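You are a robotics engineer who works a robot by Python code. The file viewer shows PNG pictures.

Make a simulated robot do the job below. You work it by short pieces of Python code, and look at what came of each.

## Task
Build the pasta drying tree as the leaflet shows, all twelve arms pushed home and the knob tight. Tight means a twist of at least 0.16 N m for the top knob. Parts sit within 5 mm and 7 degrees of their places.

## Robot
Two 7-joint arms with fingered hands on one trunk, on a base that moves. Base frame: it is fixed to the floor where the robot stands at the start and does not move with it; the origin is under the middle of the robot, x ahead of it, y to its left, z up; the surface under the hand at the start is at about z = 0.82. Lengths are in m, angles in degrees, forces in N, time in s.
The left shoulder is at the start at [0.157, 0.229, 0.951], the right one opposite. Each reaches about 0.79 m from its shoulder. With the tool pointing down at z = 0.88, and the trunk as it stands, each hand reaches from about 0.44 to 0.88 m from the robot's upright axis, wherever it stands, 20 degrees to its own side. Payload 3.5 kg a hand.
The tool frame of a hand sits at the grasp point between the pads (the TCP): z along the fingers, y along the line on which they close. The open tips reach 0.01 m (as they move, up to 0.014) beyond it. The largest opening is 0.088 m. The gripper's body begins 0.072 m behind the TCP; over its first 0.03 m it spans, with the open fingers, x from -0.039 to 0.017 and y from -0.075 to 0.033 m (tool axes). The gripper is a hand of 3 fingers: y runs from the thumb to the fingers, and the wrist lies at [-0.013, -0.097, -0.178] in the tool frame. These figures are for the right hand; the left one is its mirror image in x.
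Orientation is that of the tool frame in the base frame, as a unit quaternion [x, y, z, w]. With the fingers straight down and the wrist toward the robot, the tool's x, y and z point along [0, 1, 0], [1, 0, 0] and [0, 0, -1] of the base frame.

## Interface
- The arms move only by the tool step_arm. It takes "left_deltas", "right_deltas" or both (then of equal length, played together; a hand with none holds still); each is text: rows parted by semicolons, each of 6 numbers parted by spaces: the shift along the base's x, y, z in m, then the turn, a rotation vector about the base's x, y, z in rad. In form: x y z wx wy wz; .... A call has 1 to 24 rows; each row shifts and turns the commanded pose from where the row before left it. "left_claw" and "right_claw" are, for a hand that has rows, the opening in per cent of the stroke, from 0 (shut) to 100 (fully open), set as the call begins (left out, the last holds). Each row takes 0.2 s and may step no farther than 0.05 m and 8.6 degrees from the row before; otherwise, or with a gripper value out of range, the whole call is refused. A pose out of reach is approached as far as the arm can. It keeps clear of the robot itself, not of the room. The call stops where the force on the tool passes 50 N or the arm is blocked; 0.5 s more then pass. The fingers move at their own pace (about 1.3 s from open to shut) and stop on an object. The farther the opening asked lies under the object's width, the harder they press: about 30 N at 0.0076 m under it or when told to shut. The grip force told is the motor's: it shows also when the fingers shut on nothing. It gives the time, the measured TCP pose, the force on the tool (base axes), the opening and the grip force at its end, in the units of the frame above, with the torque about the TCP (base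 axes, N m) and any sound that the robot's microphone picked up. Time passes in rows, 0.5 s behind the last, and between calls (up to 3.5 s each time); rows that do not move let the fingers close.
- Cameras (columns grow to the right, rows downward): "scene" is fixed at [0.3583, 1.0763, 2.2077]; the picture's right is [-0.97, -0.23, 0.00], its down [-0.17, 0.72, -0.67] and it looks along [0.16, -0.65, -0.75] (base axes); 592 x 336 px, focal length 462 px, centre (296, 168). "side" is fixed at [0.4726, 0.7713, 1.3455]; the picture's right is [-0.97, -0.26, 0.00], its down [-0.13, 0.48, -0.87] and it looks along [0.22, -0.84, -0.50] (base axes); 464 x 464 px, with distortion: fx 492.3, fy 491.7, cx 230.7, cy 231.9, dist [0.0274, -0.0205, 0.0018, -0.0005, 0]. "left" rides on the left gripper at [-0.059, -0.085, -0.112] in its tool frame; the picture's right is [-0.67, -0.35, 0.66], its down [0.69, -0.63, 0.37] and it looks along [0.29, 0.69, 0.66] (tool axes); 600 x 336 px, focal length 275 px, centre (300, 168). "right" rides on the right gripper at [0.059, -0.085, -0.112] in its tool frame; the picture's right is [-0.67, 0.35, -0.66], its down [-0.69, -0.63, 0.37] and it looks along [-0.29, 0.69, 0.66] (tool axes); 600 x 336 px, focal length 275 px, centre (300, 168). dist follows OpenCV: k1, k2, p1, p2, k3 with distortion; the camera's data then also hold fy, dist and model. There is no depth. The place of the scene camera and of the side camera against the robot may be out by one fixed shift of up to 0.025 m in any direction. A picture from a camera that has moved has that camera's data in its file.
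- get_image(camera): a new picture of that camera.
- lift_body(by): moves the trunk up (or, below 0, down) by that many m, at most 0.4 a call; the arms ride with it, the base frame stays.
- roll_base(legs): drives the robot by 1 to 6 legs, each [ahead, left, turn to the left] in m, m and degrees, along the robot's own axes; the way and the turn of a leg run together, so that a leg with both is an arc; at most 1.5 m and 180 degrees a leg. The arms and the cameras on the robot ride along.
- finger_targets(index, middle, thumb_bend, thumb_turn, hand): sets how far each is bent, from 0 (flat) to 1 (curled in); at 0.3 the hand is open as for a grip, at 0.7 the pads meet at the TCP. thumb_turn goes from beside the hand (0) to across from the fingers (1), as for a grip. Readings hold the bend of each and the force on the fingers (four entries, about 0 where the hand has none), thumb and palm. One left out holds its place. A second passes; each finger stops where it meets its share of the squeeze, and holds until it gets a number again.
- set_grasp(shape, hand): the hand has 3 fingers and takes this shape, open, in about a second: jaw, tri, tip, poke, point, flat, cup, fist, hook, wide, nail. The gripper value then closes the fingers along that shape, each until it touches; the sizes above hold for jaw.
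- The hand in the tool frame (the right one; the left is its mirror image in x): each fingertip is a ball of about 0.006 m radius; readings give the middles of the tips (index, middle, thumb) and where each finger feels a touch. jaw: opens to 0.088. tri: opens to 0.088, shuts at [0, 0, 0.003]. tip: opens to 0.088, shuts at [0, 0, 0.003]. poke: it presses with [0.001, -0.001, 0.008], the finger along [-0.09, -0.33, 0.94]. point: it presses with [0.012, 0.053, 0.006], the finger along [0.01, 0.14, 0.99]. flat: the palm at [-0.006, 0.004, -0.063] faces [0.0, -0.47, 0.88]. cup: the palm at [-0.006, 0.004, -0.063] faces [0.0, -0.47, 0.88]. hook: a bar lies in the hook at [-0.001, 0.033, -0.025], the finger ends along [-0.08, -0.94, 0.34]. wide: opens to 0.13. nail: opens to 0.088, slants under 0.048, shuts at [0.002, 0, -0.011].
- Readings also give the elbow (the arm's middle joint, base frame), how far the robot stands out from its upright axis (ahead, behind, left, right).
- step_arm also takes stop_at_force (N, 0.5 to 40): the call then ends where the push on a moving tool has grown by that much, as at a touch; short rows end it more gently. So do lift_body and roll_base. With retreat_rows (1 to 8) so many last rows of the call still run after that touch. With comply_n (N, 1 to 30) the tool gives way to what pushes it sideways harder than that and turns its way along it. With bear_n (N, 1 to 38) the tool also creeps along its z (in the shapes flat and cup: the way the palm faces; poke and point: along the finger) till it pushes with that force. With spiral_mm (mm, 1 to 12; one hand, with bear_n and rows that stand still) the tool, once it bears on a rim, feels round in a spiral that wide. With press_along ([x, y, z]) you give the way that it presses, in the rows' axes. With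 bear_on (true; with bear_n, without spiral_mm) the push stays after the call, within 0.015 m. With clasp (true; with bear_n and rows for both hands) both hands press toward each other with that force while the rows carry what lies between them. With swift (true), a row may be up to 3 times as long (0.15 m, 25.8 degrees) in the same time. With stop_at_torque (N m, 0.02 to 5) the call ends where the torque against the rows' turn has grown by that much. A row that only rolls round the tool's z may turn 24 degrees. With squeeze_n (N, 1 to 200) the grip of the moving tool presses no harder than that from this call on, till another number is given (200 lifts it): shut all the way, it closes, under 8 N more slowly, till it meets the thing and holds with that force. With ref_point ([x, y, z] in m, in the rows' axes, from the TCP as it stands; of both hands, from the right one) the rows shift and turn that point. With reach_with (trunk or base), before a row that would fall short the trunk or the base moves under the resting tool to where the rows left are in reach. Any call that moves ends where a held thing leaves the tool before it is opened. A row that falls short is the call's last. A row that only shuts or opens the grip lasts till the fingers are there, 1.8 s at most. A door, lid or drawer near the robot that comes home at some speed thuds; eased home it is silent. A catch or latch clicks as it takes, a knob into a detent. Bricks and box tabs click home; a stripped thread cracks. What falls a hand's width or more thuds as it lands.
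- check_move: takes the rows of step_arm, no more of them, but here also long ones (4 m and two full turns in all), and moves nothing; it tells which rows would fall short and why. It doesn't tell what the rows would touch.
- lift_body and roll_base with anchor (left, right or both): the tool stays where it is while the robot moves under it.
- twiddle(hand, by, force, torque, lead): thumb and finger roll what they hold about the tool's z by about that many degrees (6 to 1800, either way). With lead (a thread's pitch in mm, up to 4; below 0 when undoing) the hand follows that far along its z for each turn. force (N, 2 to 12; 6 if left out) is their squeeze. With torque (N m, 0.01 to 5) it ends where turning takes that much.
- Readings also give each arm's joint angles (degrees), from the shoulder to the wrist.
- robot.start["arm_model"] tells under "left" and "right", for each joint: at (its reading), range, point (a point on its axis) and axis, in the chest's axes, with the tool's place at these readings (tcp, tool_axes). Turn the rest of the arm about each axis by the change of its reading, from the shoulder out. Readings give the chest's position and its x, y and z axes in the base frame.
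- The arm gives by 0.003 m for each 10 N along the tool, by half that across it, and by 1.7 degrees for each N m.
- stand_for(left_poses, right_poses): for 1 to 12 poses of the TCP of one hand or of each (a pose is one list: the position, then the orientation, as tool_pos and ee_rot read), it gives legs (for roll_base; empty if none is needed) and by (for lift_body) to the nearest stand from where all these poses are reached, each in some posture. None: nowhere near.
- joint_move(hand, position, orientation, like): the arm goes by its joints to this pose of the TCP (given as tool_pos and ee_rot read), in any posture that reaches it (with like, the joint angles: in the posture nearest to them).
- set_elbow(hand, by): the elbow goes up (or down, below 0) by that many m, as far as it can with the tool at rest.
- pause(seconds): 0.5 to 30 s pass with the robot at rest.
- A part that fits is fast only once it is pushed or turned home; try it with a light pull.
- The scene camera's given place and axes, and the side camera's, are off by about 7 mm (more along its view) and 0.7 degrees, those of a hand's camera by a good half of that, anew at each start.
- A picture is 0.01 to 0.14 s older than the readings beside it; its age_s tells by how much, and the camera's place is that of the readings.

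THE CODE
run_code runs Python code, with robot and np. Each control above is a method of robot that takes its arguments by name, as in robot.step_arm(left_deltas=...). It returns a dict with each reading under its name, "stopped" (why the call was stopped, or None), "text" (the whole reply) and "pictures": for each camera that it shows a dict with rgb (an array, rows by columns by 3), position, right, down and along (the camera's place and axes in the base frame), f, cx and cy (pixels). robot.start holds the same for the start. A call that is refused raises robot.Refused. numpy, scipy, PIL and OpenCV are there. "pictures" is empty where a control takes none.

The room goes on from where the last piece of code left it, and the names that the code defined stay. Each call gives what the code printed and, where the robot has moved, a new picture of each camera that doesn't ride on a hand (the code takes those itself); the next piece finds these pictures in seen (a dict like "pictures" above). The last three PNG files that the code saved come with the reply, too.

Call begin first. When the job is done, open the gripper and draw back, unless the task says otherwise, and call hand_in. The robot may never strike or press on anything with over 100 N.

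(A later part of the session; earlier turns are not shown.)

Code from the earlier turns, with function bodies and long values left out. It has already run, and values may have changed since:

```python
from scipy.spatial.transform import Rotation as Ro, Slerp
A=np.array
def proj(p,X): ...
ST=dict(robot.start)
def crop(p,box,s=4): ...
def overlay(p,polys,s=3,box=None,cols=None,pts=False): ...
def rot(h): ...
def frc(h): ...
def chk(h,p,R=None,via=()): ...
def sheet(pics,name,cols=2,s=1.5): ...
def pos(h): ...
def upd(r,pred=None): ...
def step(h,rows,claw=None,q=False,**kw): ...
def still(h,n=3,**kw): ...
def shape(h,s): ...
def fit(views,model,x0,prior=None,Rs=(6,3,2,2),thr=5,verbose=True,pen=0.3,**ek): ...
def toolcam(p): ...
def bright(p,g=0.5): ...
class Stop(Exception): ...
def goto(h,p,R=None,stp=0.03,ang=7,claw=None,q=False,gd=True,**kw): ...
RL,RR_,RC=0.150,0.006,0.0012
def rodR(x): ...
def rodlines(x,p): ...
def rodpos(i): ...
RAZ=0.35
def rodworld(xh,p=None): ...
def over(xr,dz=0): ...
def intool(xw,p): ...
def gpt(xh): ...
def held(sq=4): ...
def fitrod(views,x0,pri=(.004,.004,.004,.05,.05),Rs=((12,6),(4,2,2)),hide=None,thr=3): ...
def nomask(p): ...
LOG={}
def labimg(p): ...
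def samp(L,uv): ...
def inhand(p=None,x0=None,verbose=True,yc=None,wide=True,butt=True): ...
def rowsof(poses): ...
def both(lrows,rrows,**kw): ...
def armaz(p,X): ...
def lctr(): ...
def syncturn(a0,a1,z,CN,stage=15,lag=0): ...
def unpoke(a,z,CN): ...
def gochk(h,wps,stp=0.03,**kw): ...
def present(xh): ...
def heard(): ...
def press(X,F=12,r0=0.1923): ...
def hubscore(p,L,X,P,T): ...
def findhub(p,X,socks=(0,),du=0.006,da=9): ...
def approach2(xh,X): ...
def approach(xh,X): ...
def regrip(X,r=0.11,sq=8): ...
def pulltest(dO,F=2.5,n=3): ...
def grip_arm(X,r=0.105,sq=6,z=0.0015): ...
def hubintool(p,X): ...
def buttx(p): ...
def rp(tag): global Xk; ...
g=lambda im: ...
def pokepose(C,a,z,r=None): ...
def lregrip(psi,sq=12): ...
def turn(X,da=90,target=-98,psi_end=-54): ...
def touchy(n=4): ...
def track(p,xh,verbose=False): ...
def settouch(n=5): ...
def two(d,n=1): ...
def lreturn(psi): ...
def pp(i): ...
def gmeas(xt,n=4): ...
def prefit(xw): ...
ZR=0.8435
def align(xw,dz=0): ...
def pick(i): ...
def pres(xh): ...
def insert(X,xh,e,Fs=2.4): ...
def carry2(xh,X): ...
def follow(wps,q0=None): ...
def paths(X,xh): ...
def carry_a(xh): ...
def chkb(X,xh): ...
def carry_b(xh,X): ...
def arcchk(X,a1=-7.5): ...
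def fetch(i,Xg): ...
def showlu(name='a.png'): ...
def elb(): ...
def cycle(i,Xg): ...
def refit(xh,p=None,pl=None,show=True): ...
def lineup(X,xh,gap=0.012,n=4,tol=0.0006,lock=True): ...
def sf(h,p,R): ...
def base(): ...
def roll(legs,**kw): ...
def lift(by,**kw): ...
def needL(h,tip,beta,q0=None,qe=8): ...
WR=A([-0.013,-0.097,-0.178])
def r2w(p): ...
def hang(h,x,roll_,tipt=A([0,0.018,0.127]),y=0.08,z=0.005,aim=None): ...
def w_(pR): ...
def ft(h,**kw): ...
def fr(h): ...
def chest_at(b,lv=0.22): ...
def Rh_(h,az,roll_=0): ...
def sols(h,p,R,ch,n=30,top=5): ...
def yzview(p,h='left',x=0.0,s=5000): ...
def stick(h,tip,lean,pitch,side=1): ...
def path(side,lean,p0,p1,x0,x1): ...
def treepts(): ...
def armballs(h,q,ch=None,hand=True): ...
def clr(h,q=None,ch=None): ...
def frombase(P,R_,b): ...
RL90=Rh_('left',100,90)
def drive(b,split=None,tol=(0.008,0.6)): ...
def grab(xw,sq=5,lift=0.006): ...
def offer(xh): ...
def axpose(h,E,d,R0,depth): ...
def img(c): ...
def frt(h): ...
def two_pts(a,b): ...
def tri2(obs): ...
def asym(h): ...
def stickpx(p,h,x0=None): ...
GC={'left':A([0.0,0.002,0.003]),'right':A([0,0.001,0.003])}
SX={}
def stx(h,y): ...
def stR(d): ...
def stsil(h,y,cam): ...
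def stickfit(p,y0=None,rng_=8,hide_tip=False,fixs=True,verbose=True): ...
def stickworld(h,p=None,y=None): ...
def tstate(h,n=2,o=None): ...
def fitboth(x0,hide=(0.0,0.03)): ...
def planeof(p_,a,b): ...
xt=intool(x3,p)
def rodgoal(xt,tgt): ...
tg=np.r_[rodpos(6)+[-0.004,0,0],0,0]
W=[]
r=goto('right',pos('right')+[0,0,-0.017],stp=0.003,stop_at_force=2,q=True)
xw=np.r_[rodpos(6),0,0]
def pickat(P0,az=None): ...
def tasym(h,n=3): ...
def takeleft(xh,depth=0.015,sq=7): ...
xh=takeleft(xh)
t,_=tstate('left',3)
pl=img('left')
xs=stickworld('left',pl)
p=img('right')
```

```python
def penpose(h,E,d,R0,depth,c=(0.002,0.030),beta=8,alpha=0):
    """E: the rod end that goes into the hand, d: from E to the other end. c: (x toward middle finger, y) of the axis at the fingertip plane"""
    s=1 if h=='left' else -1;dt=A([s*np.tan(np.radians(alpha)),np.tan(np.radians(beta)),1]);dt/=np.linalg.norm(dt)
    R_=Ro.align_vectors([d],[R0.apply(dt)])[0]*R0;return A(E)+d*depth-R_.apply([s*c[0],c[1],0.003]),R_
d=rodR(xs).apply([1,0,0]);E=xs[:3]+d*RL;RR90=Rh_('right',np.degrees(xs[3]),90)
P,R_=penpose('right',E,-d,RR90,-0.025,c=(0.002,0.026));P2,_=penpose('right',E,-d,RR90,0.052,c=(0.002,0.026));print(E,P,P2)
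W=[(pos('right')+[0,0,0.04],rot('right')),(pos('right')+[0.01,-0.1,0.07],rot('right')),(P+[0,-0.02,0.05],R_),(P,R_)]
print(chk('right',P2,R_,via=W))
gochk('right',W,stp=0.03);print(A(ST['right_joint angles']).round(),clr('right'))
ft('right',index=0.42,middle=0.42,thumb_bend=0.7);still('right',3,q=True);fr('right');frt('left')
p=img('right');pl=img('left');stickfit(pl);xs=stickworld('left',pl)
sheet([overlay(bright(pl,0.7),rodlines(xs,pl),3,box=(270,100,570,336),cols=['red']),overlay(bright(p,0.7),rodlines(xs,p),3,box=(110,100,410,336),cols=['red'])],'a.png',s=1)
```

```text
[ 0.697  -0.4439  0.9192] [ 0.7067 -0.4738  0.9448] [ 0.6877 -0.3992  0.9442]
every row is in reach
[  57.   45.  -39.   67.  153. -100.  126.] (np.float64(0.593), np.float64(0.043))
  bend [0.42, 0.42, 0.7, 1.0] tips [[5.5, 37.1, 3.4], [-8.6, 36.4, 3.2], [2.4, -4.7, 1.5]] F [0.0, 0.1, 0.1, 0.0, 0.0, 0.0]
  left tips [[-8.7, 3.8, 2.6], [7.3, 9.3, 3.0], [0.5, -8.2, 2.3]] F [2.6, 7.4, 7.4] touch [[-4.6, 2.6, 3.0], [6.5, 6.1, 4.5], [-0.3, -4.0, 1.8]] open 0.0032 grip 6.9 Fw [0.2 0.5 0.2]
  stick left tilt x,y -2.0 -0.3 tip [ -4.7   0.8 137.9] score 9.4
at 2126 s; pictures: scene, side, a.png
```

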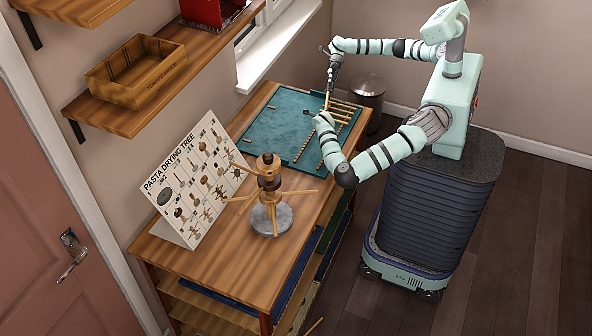

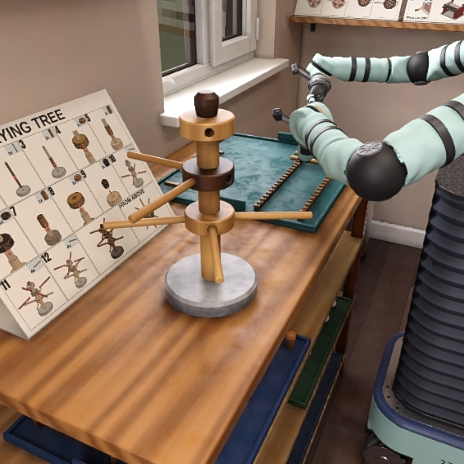

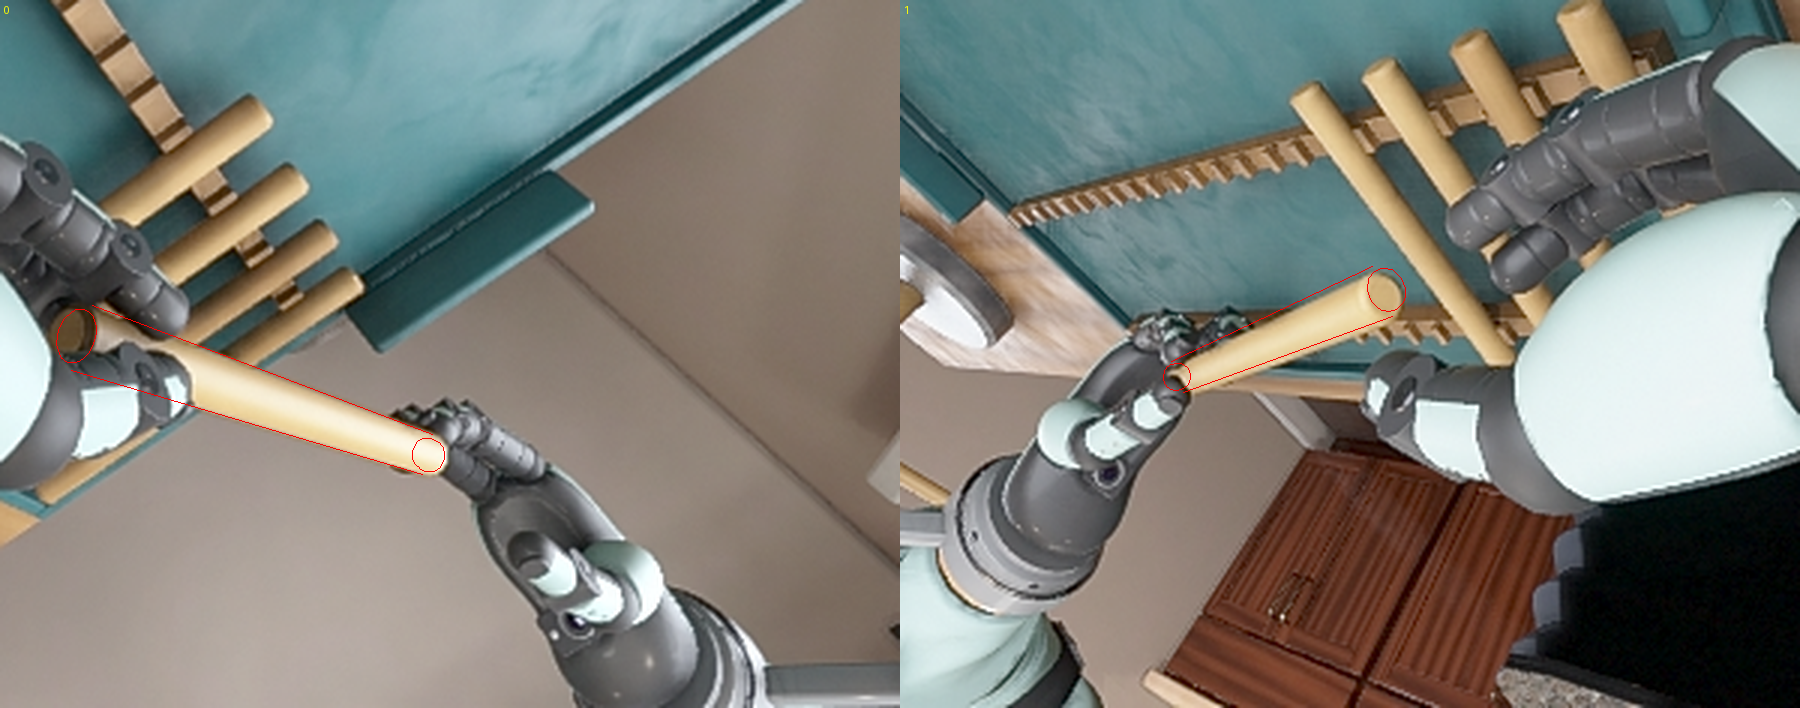

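```python
d=rodR(xs).apply([1,0,0]);E=xs[:3]+d*RL
goto('right',*penpose('right',E,-d,RR90,-0.01,c=(0.002,0.025)),stp=0.01,q=True)
r=goto('right',*penpose('right',E,-d,RR90,0.052,c=(0.002,0.025)),stp=0.012,q=True,squeeze_n=4)
def look2(name='a.png',extra=[]):
    p=img('right');pl=img('left');stickfit(pl,rng_=7);xs=stickworld('left',pl);xt=intool(xs,p);dt=rodR(xt).apply([1,0,0]);print('  in right: far end',((xt[:3]+dt*RL)*1000).round(1),'at tips',((xt[:3]+dt*(0.003-xt[2])/dt[2])*1000).round(1))
    I=[overlay(bright(pl,0.7),rodlines(xs,pl),3,box=(270,100,570,336),cols=['red']),overlay(bright(p,0.7),rodlines(xs,p),3,box=(150,80,450,316),cols=['red'])];sheet(extra+I,name,s=1);return I
I=look2()
ft('right',index=0.5,middle=0.5,thumb_bend=0.92);upd(robot.pause(seconds=1));frt('right');print(ST['right_bend']);frt('left')
I=look2(extra=I)
```

```text
stick left tilt x,y -2.0 -0.3 tip [ -4.8   0.9 137.9] score 9.6
  in right: far end [ -2.3  17.6 -48.5] at tips [-2.1 24.9  3. ]
  right tips [[4.5, 29.5, 3.3], [-9.1, 28.4, 3.2], [6.3, 21.5, -16.0]] F [0.0, 0.3, 0.1] touch None open 0.0048 grip 0.3 Fw [-0.4 -0.8 -0.1]
[0.5, 0.5, 0.98, 0.81]
  left tips [[-8.7, 3.8, 2.6], [7.3, 9.3, 3.0], [-1.1, -7.9, 2.1]] F [2.7, 6.8, 7.0] touch [[-4.0, 3.1, 2.8], [5.6, 6.4, 3.0], [0.7, -3.9, 2.9]] open 0.0032 grip 7.4 Fw [ 0.2 -0.7 -0.1]
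  stick left tilt x,y 1.8 -1.4 tip [  4.3  -1.8 137.9] score 8.4
  in right: far end [-11.   14.8 -47.7] at tips [-7.5 23.1  3. ]
at 2131 s; pictures: scene, side, a.png
```

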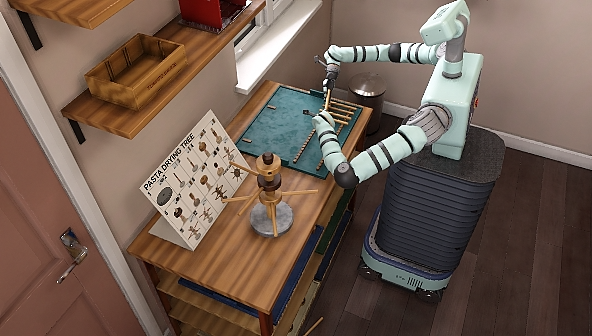

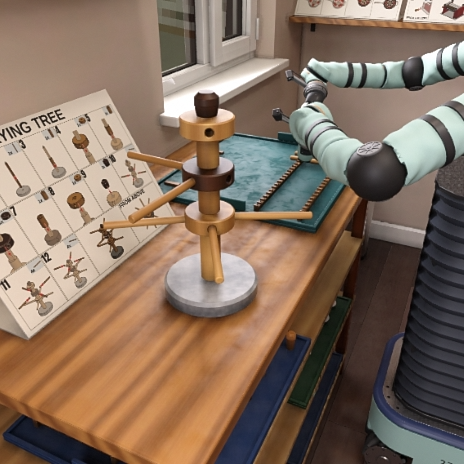

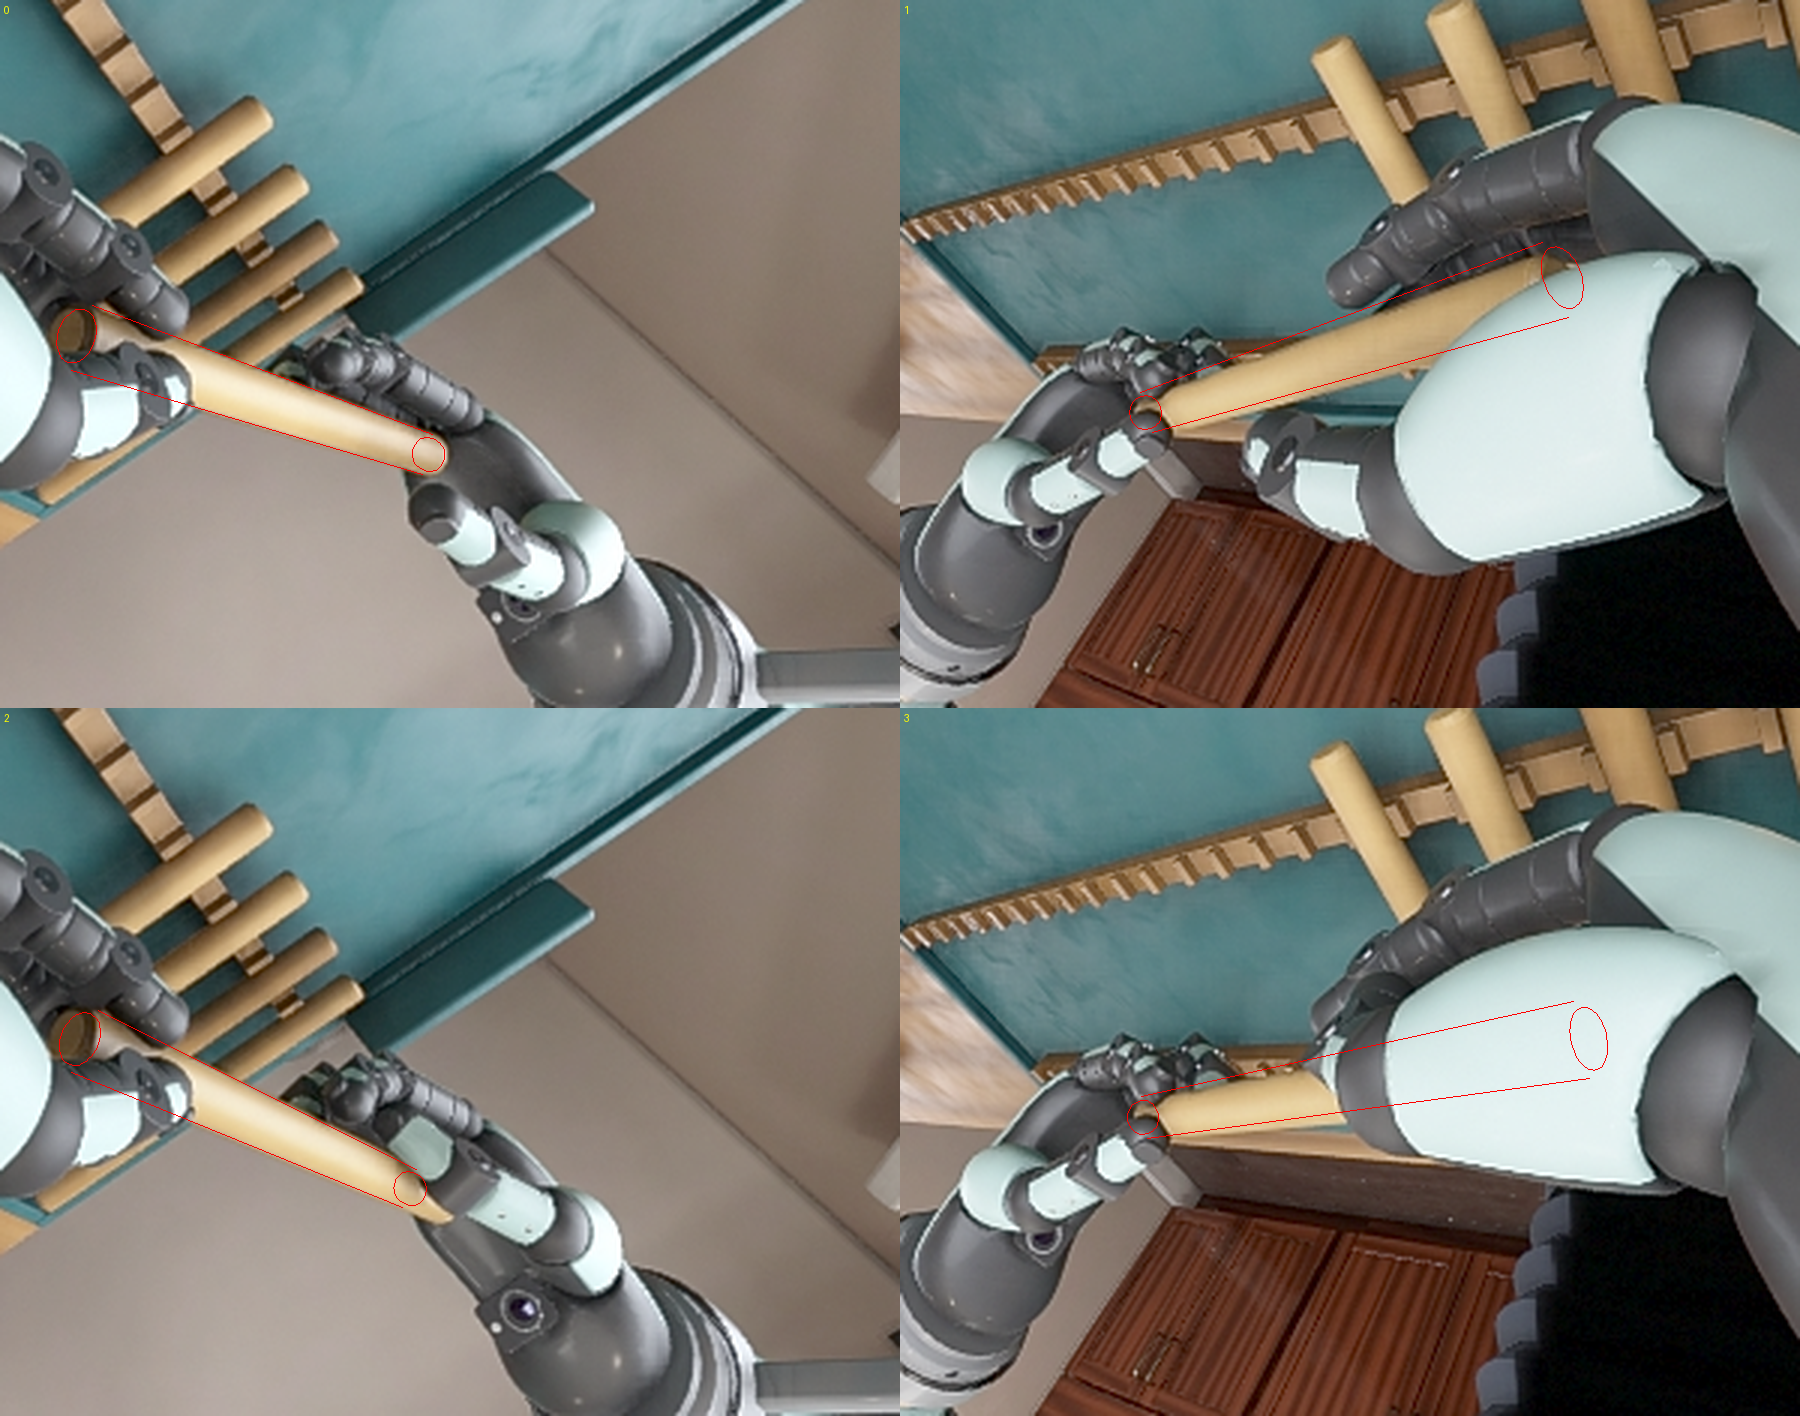

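```python
ft('right',index=0.38,middle=0.38,thumb_bend=0.68);still('right',2,q=True)
p=img('right');pl=img('left');stickfit(pl,[0,0,15]);xs=stickworld('left',pl);d=rodR(xs).apply([1,0,0]);E=xs[:3]+d*RL
goto('right',*penpose('right',E,-d,RR90,0.052,c=(-0.0025,0.029),beta=6,alpha=-3),stp=0.005,ang=3,q=True)
ft('right',index=0.39,middle=0.49);still('right',2,q=True);fr('right');I=look2()
ft('right',index=0.44,thumb_bend=0.92);upd(robot.pause(seconds=1));frt('right');print(ST['right_bend']);frt('left')
I=look2(extra=I)
```

```text
stick left tilt x,y 6.1 -6.1 tip [ 14.2 -12.8 136.5] score 8.3
  bend [0.4, 0.49, 0.68, 1.0] tips [[4.7, 39.3, 2.5], [-9.3, 29.0, 4.0], [1.9, -7.3, 2.6]] F [0.2, 0.0, 0.1, 0.0, 0.0, 0.0]
  stick left tilt x,y 5.0 -6.7 tip [ 11.6 -14.1 136.6] score 9.9
  in right: far end [  1.8  22.3 -49.8] at tips [ 3.2 28.6  3. ]
  right tips [[6.3, 38.2, 3.9], [-9.3, 29.0, 4.0], [4.9, 16.1, -10.3]] F [3.2, 0.1, 3.1] touch [[4.6, 34.4, 4.2], None, [3.5, 20.6, -10.5]] open 0.0109 grip 2.8 Fw [-0.2  1.1 -0.2]
[0.41, 0.49, 0.83, 1.0]
  left tips [[-8.7, 3.8, 2.6], [7.3, 9.3, 3.0], [-1.1, -7.9, 2.1]] F [2.7, 7.0, 7.0] touch [[-4.1, 2.5, 3.2], [7.0, 6.1, 2.5], [0.1, -4.1, 3.4]] open 0.0032 grip 6.6 Fw [ 0.  -1.1  0.1]
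  stick left tilt x,y 6.7 -3.3 tip [ 15.8  -6.1 136.9] score 9.3
  in right: far end [ -2.1  30.3 -50.4] at tips [ 0.9 33.5  3. ]
at 2139 s; pictures: scene, side, a.png
```

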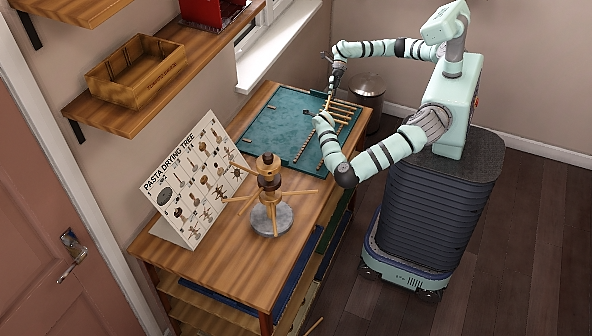

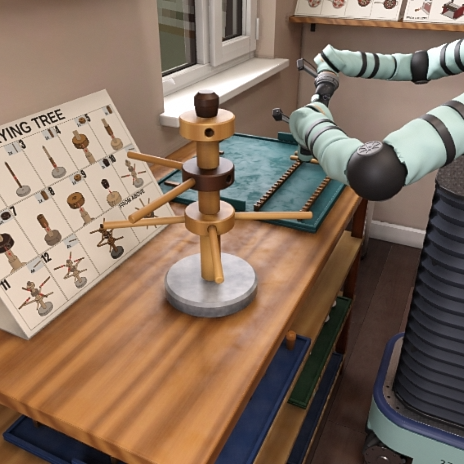

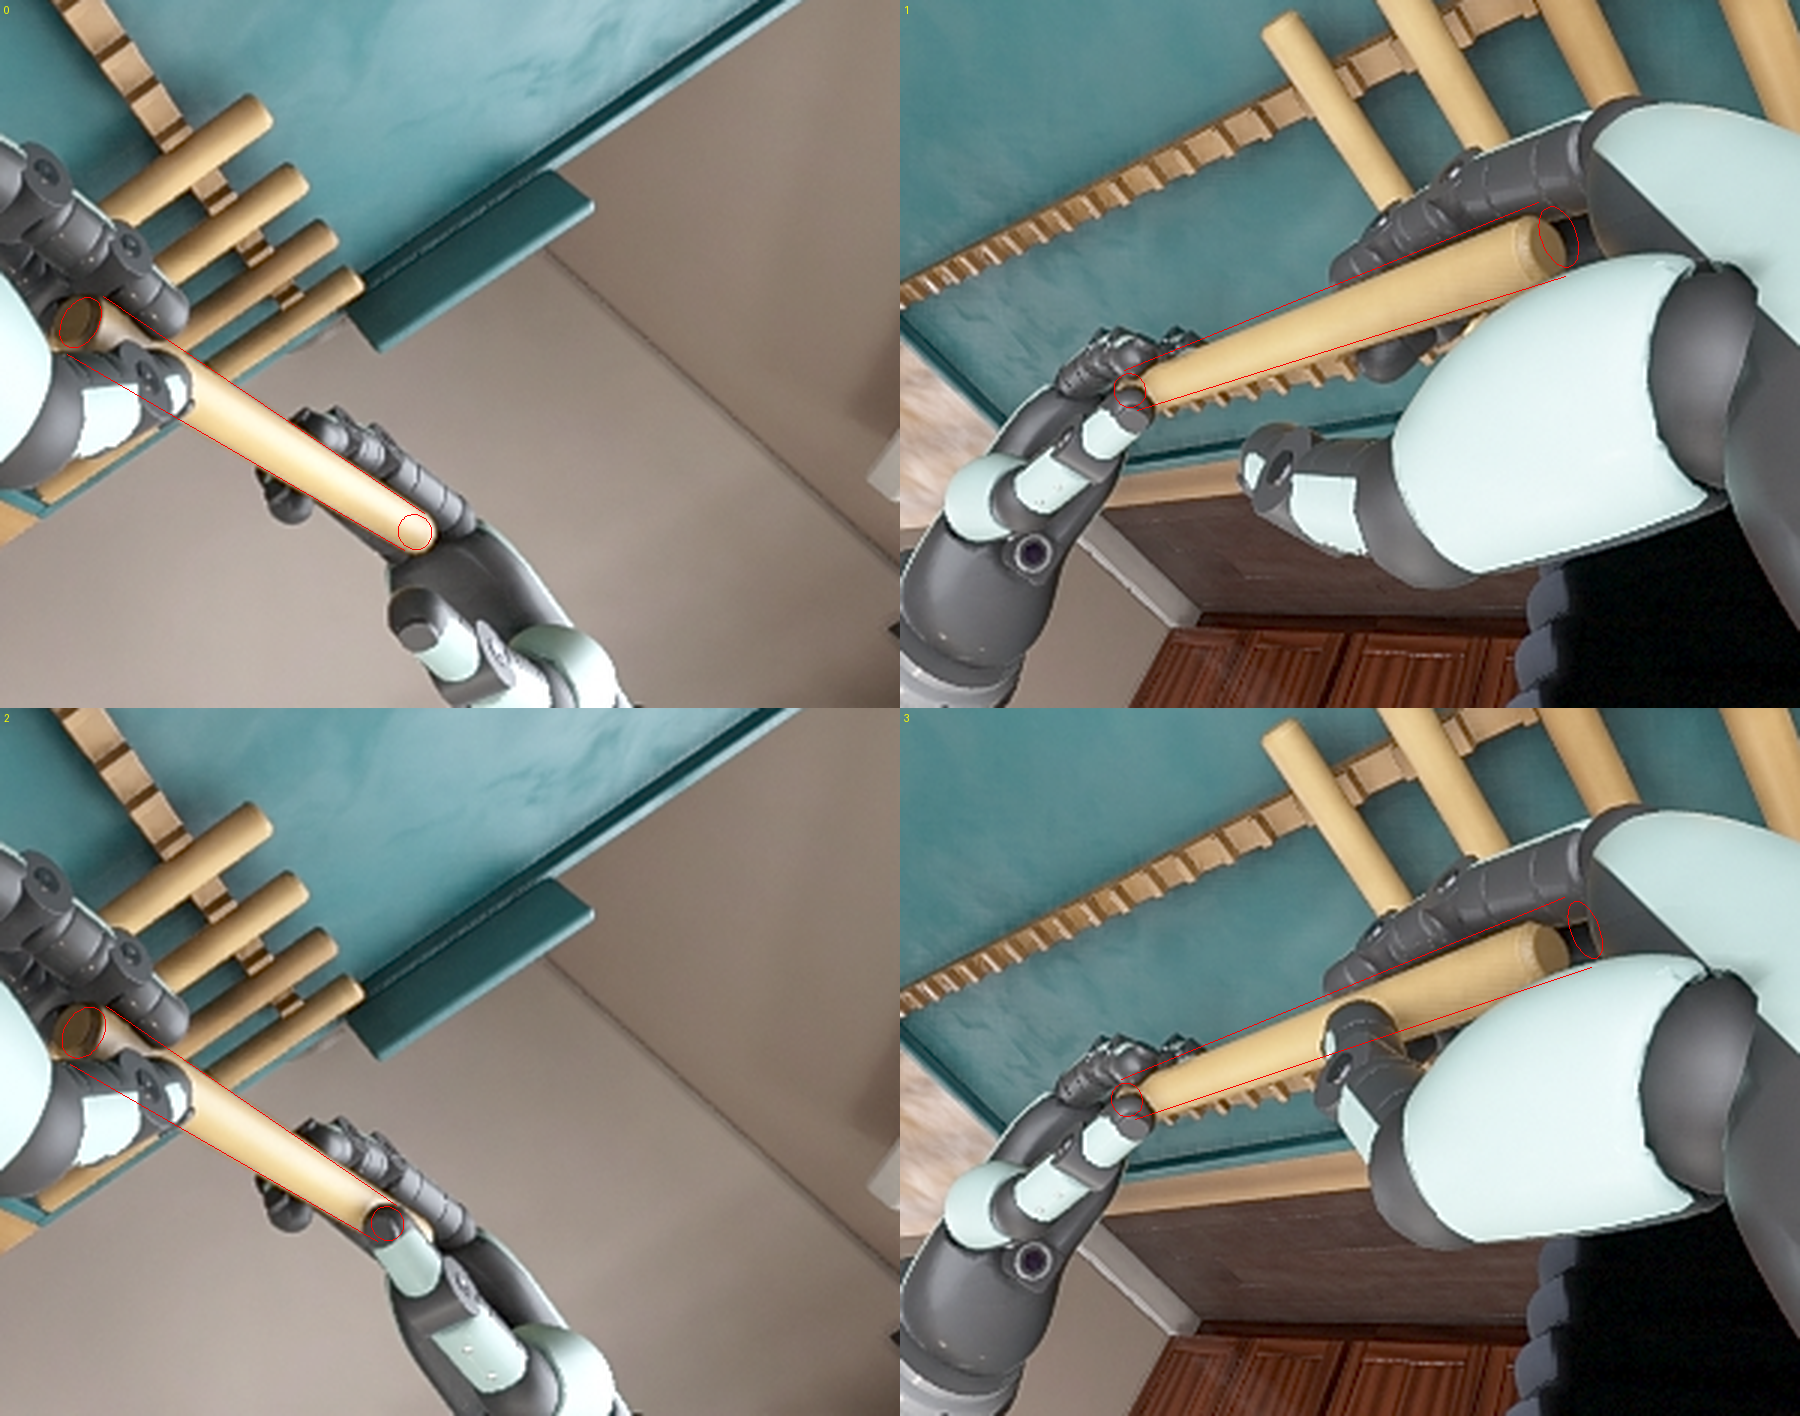

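```python
still('left',3,claw=18,q=True);upd(robot.pause(seconds=1));frt('right');print(ST['right_bend']);frt('left')
p=img('right');pl=img('left')
sheet([crop(bright(pl,0.7),(270,100,570,336),3),crop(bright(p,0.7),(150,80,450,316),3)],'a.png',s=1)
```

```text
right tips [[6.2, 37.4, 3.2], [-9.3, 29.0, 4.0], [6.2, 17.4, -13.0]] F [1.8, 3.1, 2.8] touch [[3.2, 33.4, 4.1], [-5.0, 28.9, 1.7], [4.3, 22.1, -12.7]] open 0.0099 grip 3.6 Fw [-0.6  0.6  0.9]
[0.42, 0.49, 0.91, 0.81]
  left tips [[-6.9, 14.0, 2.8], [7.5, 14.1, 3.5], [-0.4, -15.1, 3.1]] F [0.0, 0.0, 0.2] touch None open 0.0162 grip 0.0 Fw [ 0.5 -0.1  0.7]
at 2141 s; pictures: scene, side, a.png
```

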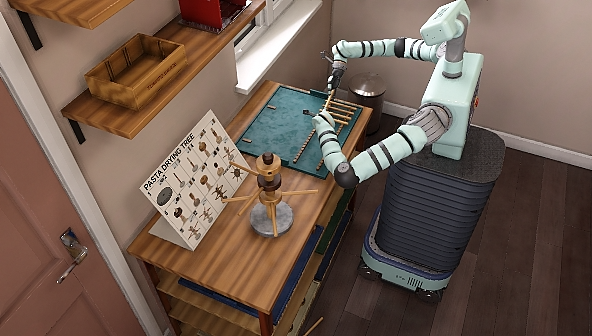

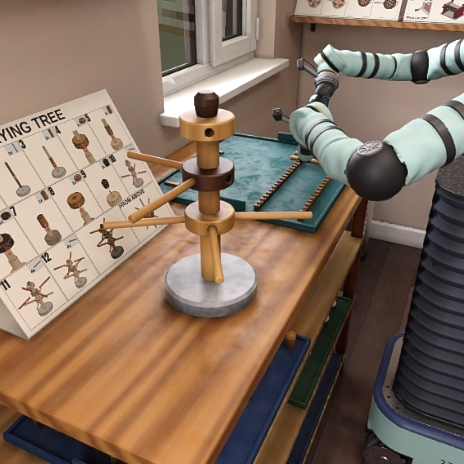

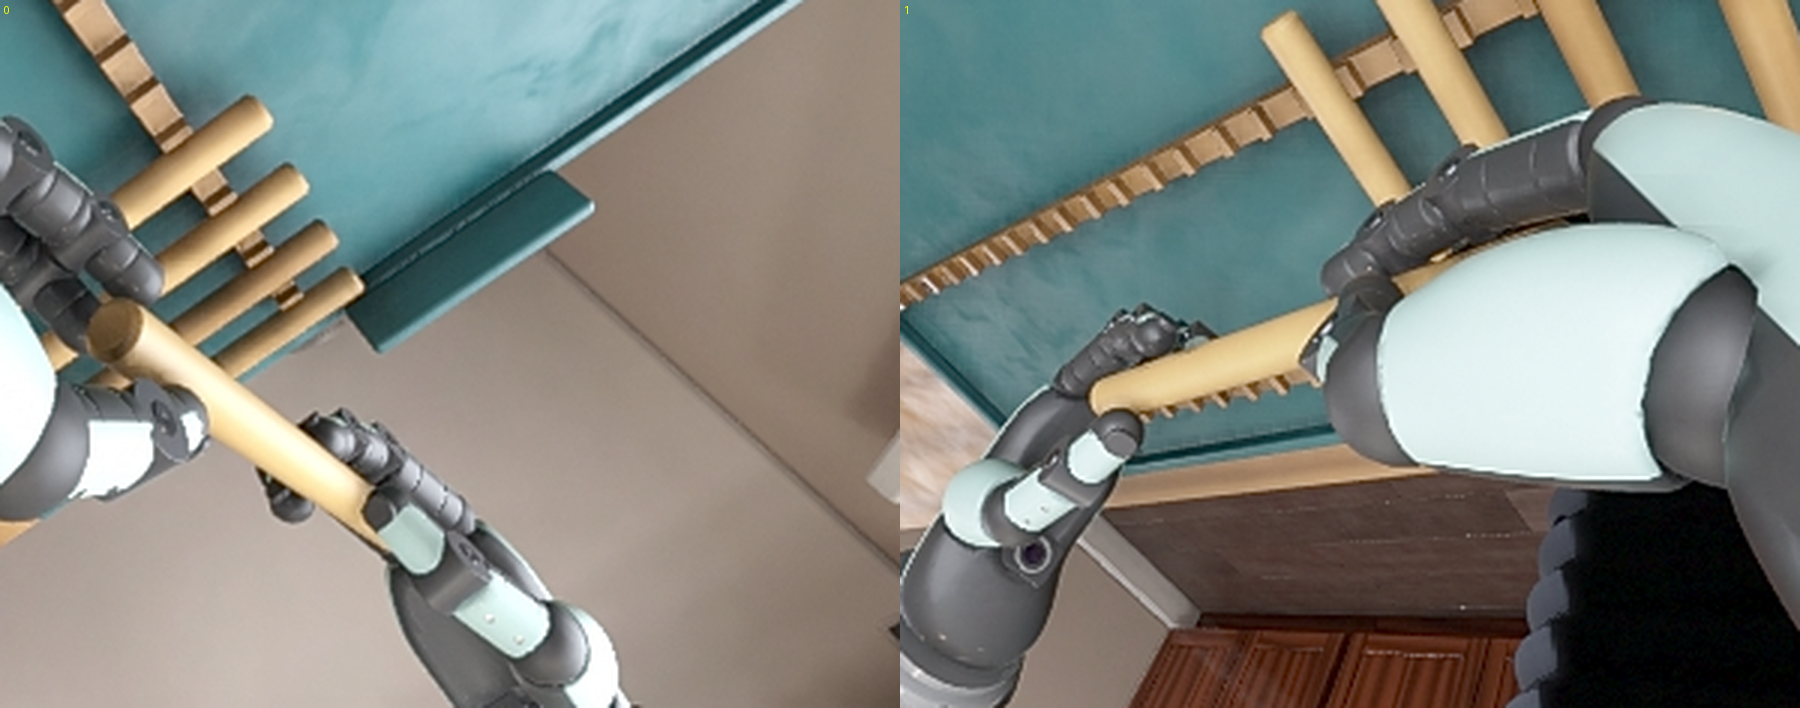

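```python
def stickfit(p,y0=None,rng_=8,verbose=True,hide=None):
    h=p['cam'];q=toolcam(p);q.pop('mask',None);L=labimg(q);y0=A(SX.get(h,[0,0,14]) if y0 is None else y0,float);cam=q['position'];s0=hide or max(0.045,y0[2]/1000+0.022)
    def score(y):
        P,T,s=stsil(h,y,cam);k=s>s0;P,T,s=P[k],T[k],s[k];u=proj(q,P);t=proj(q,P+1e-4*T)-u;t/=np.linalg.norm(t,axis=1)[:,None];n=np.c_[t[:,1],-t[:,0]]
        c=np.sqrt(np.linalg.norm(samp(L,u+1.2*n)-samp(L,u-1.2*n),axis=1).clip(0,40));e=s>RL-0.002;return c[~e].mean()+0.6*c[e].mean()
    g=np.arange(-rng_,rng_+0.01,0.6);sc,a,b=max((score(y0+[a,b,0]),a,b) for a in g for b in g);y=y0+[a,b,0]
    P,T,s=stsil(h,y,cam);k=np.r_[np.where(s>s0)[0],np.where(s>RL-0.002)[0],np.where(s>RL-0.002)[0]]
    b0,d0=stx(h,y);M0=stR(d0);Pl,Tl=(P[k]-b0)@M0,T[k]@M0
    def m(z,p_):
        b,d=stx(h,[*z,y[2]]);M=stR(d);return b+Pl@M.T,Tl@M.T
    y[:2]=fit([q],m,y[:2],prior=[3,3],Rs=(2,1.5),verbose=False,thr=2);SX[h]=y
    b,d=stx(h,y);tip=b+d*RL
    if verbose: print('  stick',h,'tilt x,y %.1f %.1f'%tuple(y[:2]),'tip',(tip*1000).round(1),'score %.1f'%sc)
    return y,tip
def setstick(h,xw,p,zend=None):
    """store world rod pose xw (from butt in hand h to its tip) as that hand's stick model"""
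    P0,R0_=p['tool'][h];b=R0_.inv().apply(xw[:3]-P0);d=R0_.inv().apply(rodR(xw).apply([1,0,0]));s=(0.003-b[2])/d[2]
    GC[h]=b+d*s;SX[h]=A([np.degrees(np.arctan(d[0]/d[2])),np.degrees(np.arctan(d[1]/d[2])),s*1000]);t=b+d*RL
    print('  stick',h,'grip',(GC[h]*1000).round(1),'tilt,overlap',SX[h].round(1),'tip',(t*1000).round(1),'wrist->tip %.4f'%np.linalg.norm(t-WR*([-1,1,1] if h=='left' else [1,1,1])))
Tt=tri2([(pl,(270+117/3,100+332/3)),(p,(150+208/3,80+395/3))]);c0=pos('right')+rot('right').apply([0.001,0.028,0.003]);d=(Tt-c0)/np.linalg.norm(Tt-c0)
x4=fitrod([nomask(p),nomask(pl)],two_pts(Tt-d*RL,Tt),hide=(0,0.07),Rs=((4,3),(2,2)));setstick('right',x4,p)
I=[overlay(bright(pl,0.7),rodlines(x4,pl),3,box=(270,100,570,336),cols=['red']),overlay(bright(p,0.7),rodlines(x4,p),3,box=(150,80,450,316),cols=['red'])];sheet(I,'a.png',s=1)
```

```text
stick right grip [ 1.8 27.2  3. ] tilt,overlap [ 5.1  4.3 54. ] tip [10.4 34.4 98.4] wrist->tip 0.3069
at 2141 s; pictures: a.png
```

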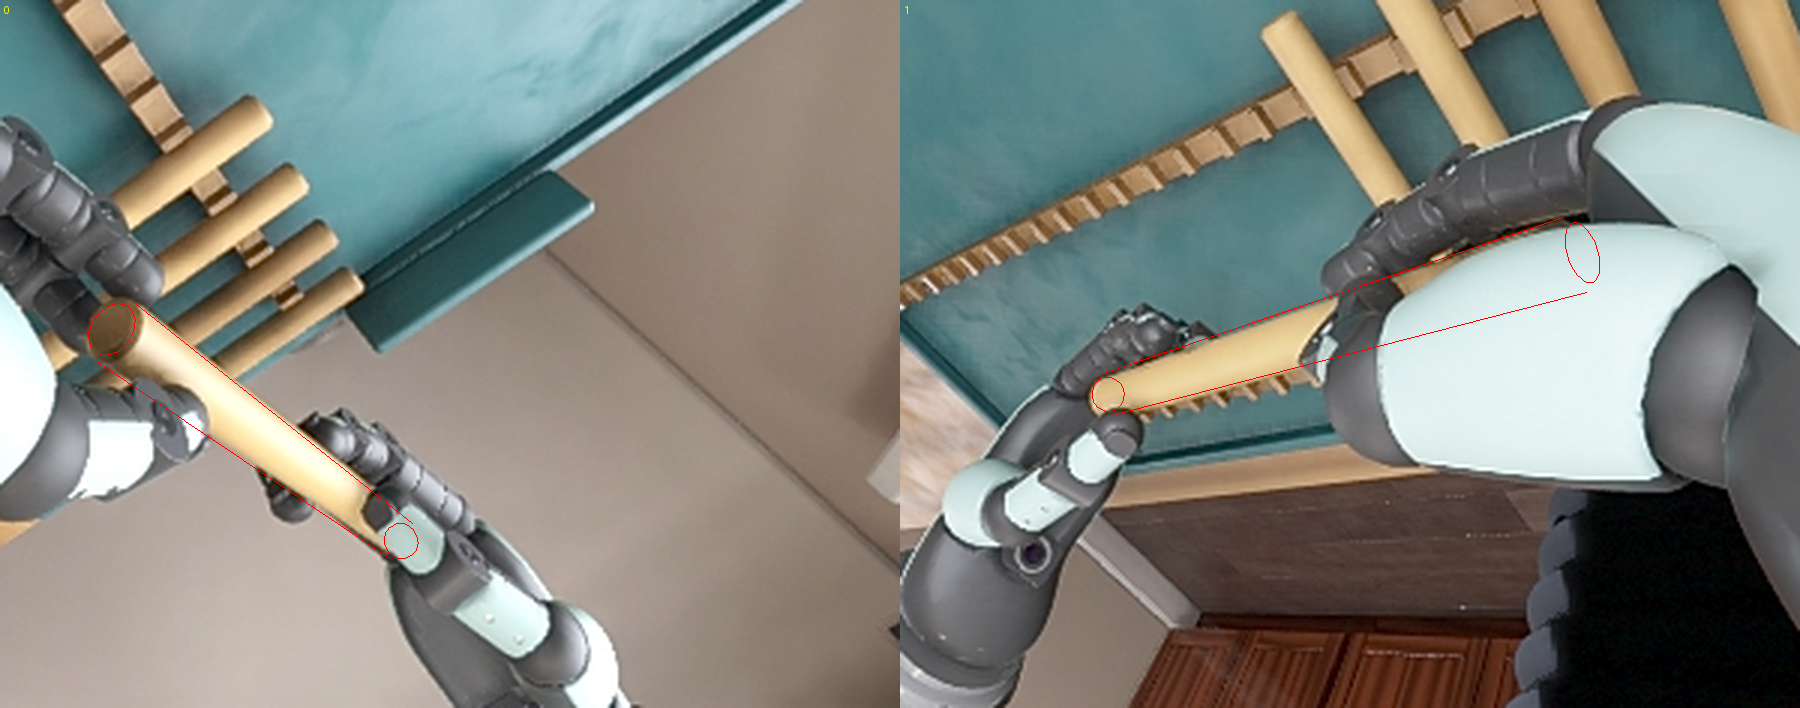

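```python
d=rodR(x4).apply([1,0,0]);Tt=x4[:3]+d*RL
P,R_=axpose('left',Tt,-d,RL90,0.008);goto('left',P,R_,stp=0.004,ang=3,q=True);still('left',3,claw=0,squeeze_n=2.5,q=True);frt('left');frt('right')
def rep_(tag,h='right',o='left'):
    F=[]
    for j in range(3):
        upd(robot.pause(seconds=0.5));F.append([ST[h+'_finger forces'][i] for i in(0,1,4)]+[ST[o+'_finger forces'][i] for i in(0,1,4)])
    y,tip=stickfit(img(h),rng_=5,verbose=False);print(tag,'tip',(tip*1000).round(1),'F',np.mean(F,0).round(1),'tips',(A(ST[h+'_fingertips'])*1000).round(0).tolist())
rep_('rest')
for nm,v in(('+y',[0,1,0]),('-y',[0,-1,0]),('+x',[1,0,0]),('-x',[-1,0,0])):
    w=rot('right').apply(v)*0.006
    step('left',[np.r_[w/2,0,0,0]]*2,q=True);rep_(nm);step('left',[np.r_[-w/2,0,0,0]]*2,q=True)
    if ST['right_finger forces'][4]<1: break
rep_('rest');still('left',3,claw=20,q=True);rep_('free')
p=img('right');pl=img('left');xs=stickworld('right',p)
I=[overlay(bright(pl,0.7),rodlines(xs,pl),3,box=(270,100,570,336),cols=['red']),overlay(bright(p,0.7),rodlines(xs,p),3,box=(150,80,450,316),cols=['red'])];sheet(I,'a.png',s=1)
```

```text
left tips [[-8.6, 8.2, 4.6], [8.4, 6.5, 2.5], [0.1, -9.8, 3.0]] F [2.4, 1.1, 3.1] touch [[-5.3, 6.2, 2.7], [3.0, 4.4, 3.0], [-0.8, -4.3, 2.5]] open 0.0044 grip 2.5 Fw [ 0.2 -0.1  0.8]
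  right tips [[6.2, 37.4, 3.2], [-9.3, 29.0, 4.0], [6.2, 17.4, -13.0]] F [2.2, 2.8, 2.5] touch [[3.3, 32.9, 3.3], [-5.4, 29.0, 2.1], [2.4, 21.6, -13.7]] open 0.0097 grip 3.3 Fw [-0.2  0.4  0.2]
rest tip [12.8 35.3 98.1] F [2.2 2.6 2.6 2.4 1.  3.1] tips [[6.0, 37.0, 3.0], [-9.0, 29.0, 4.0], [6.0, 17.0, -13.0]]
+y tip [12.2 41.3 97.4] F [2.5 2.8 2.7 2.3 0.9 3.2] tips [[6.0, 38.0, 3.0], [-8.0, 30.0, 4.0], [6.0, 17.0, -13.0]]
-y tip [ 9.3 34.1 98.5] F [1.2 4.3 4.  2.8 1.2 2.5] tips [[6.0, 36.0, 2.0], [-8.0, 30.0, 4.0], [6.0, 17.0, -13.0]]
+x tip [15.5 39.5 97.3] F [2.4 2.5 2.4 2.7 1.4 3.2] tips [[6.0, 36.0, 3.0], [-8.0, 30.0, 4.0], [6.0, 17.0, -13.0]]
-x tip [ 6.8 34.5 98.6] F [1.8 3.5 3.1 3.1 0.7 3.4] tips [[6.0, 36.0, 3.0], [-9.0, 30.0, 4.0], [6.0, 17.0, -13.0]]
rest tip [12.8 34.9 98.1] F [2.  2.8 2.7 2.9 1.2 3.4] tips [[6.0, 36.0, 3.0], [-9.0, 28.0, 4.0], [6.0, 17.0, -13.0]]
free tip [13.8 34.1 98. ] F [2.  2.9 2.8 0.1 0.  0. ] tips [[6.0, 36.0, 3.0], [-9.0, 28.0, 4.0], [6.0, 17.0, -13.0]]
at 2162 s; pictures: scene, side, a.png
```

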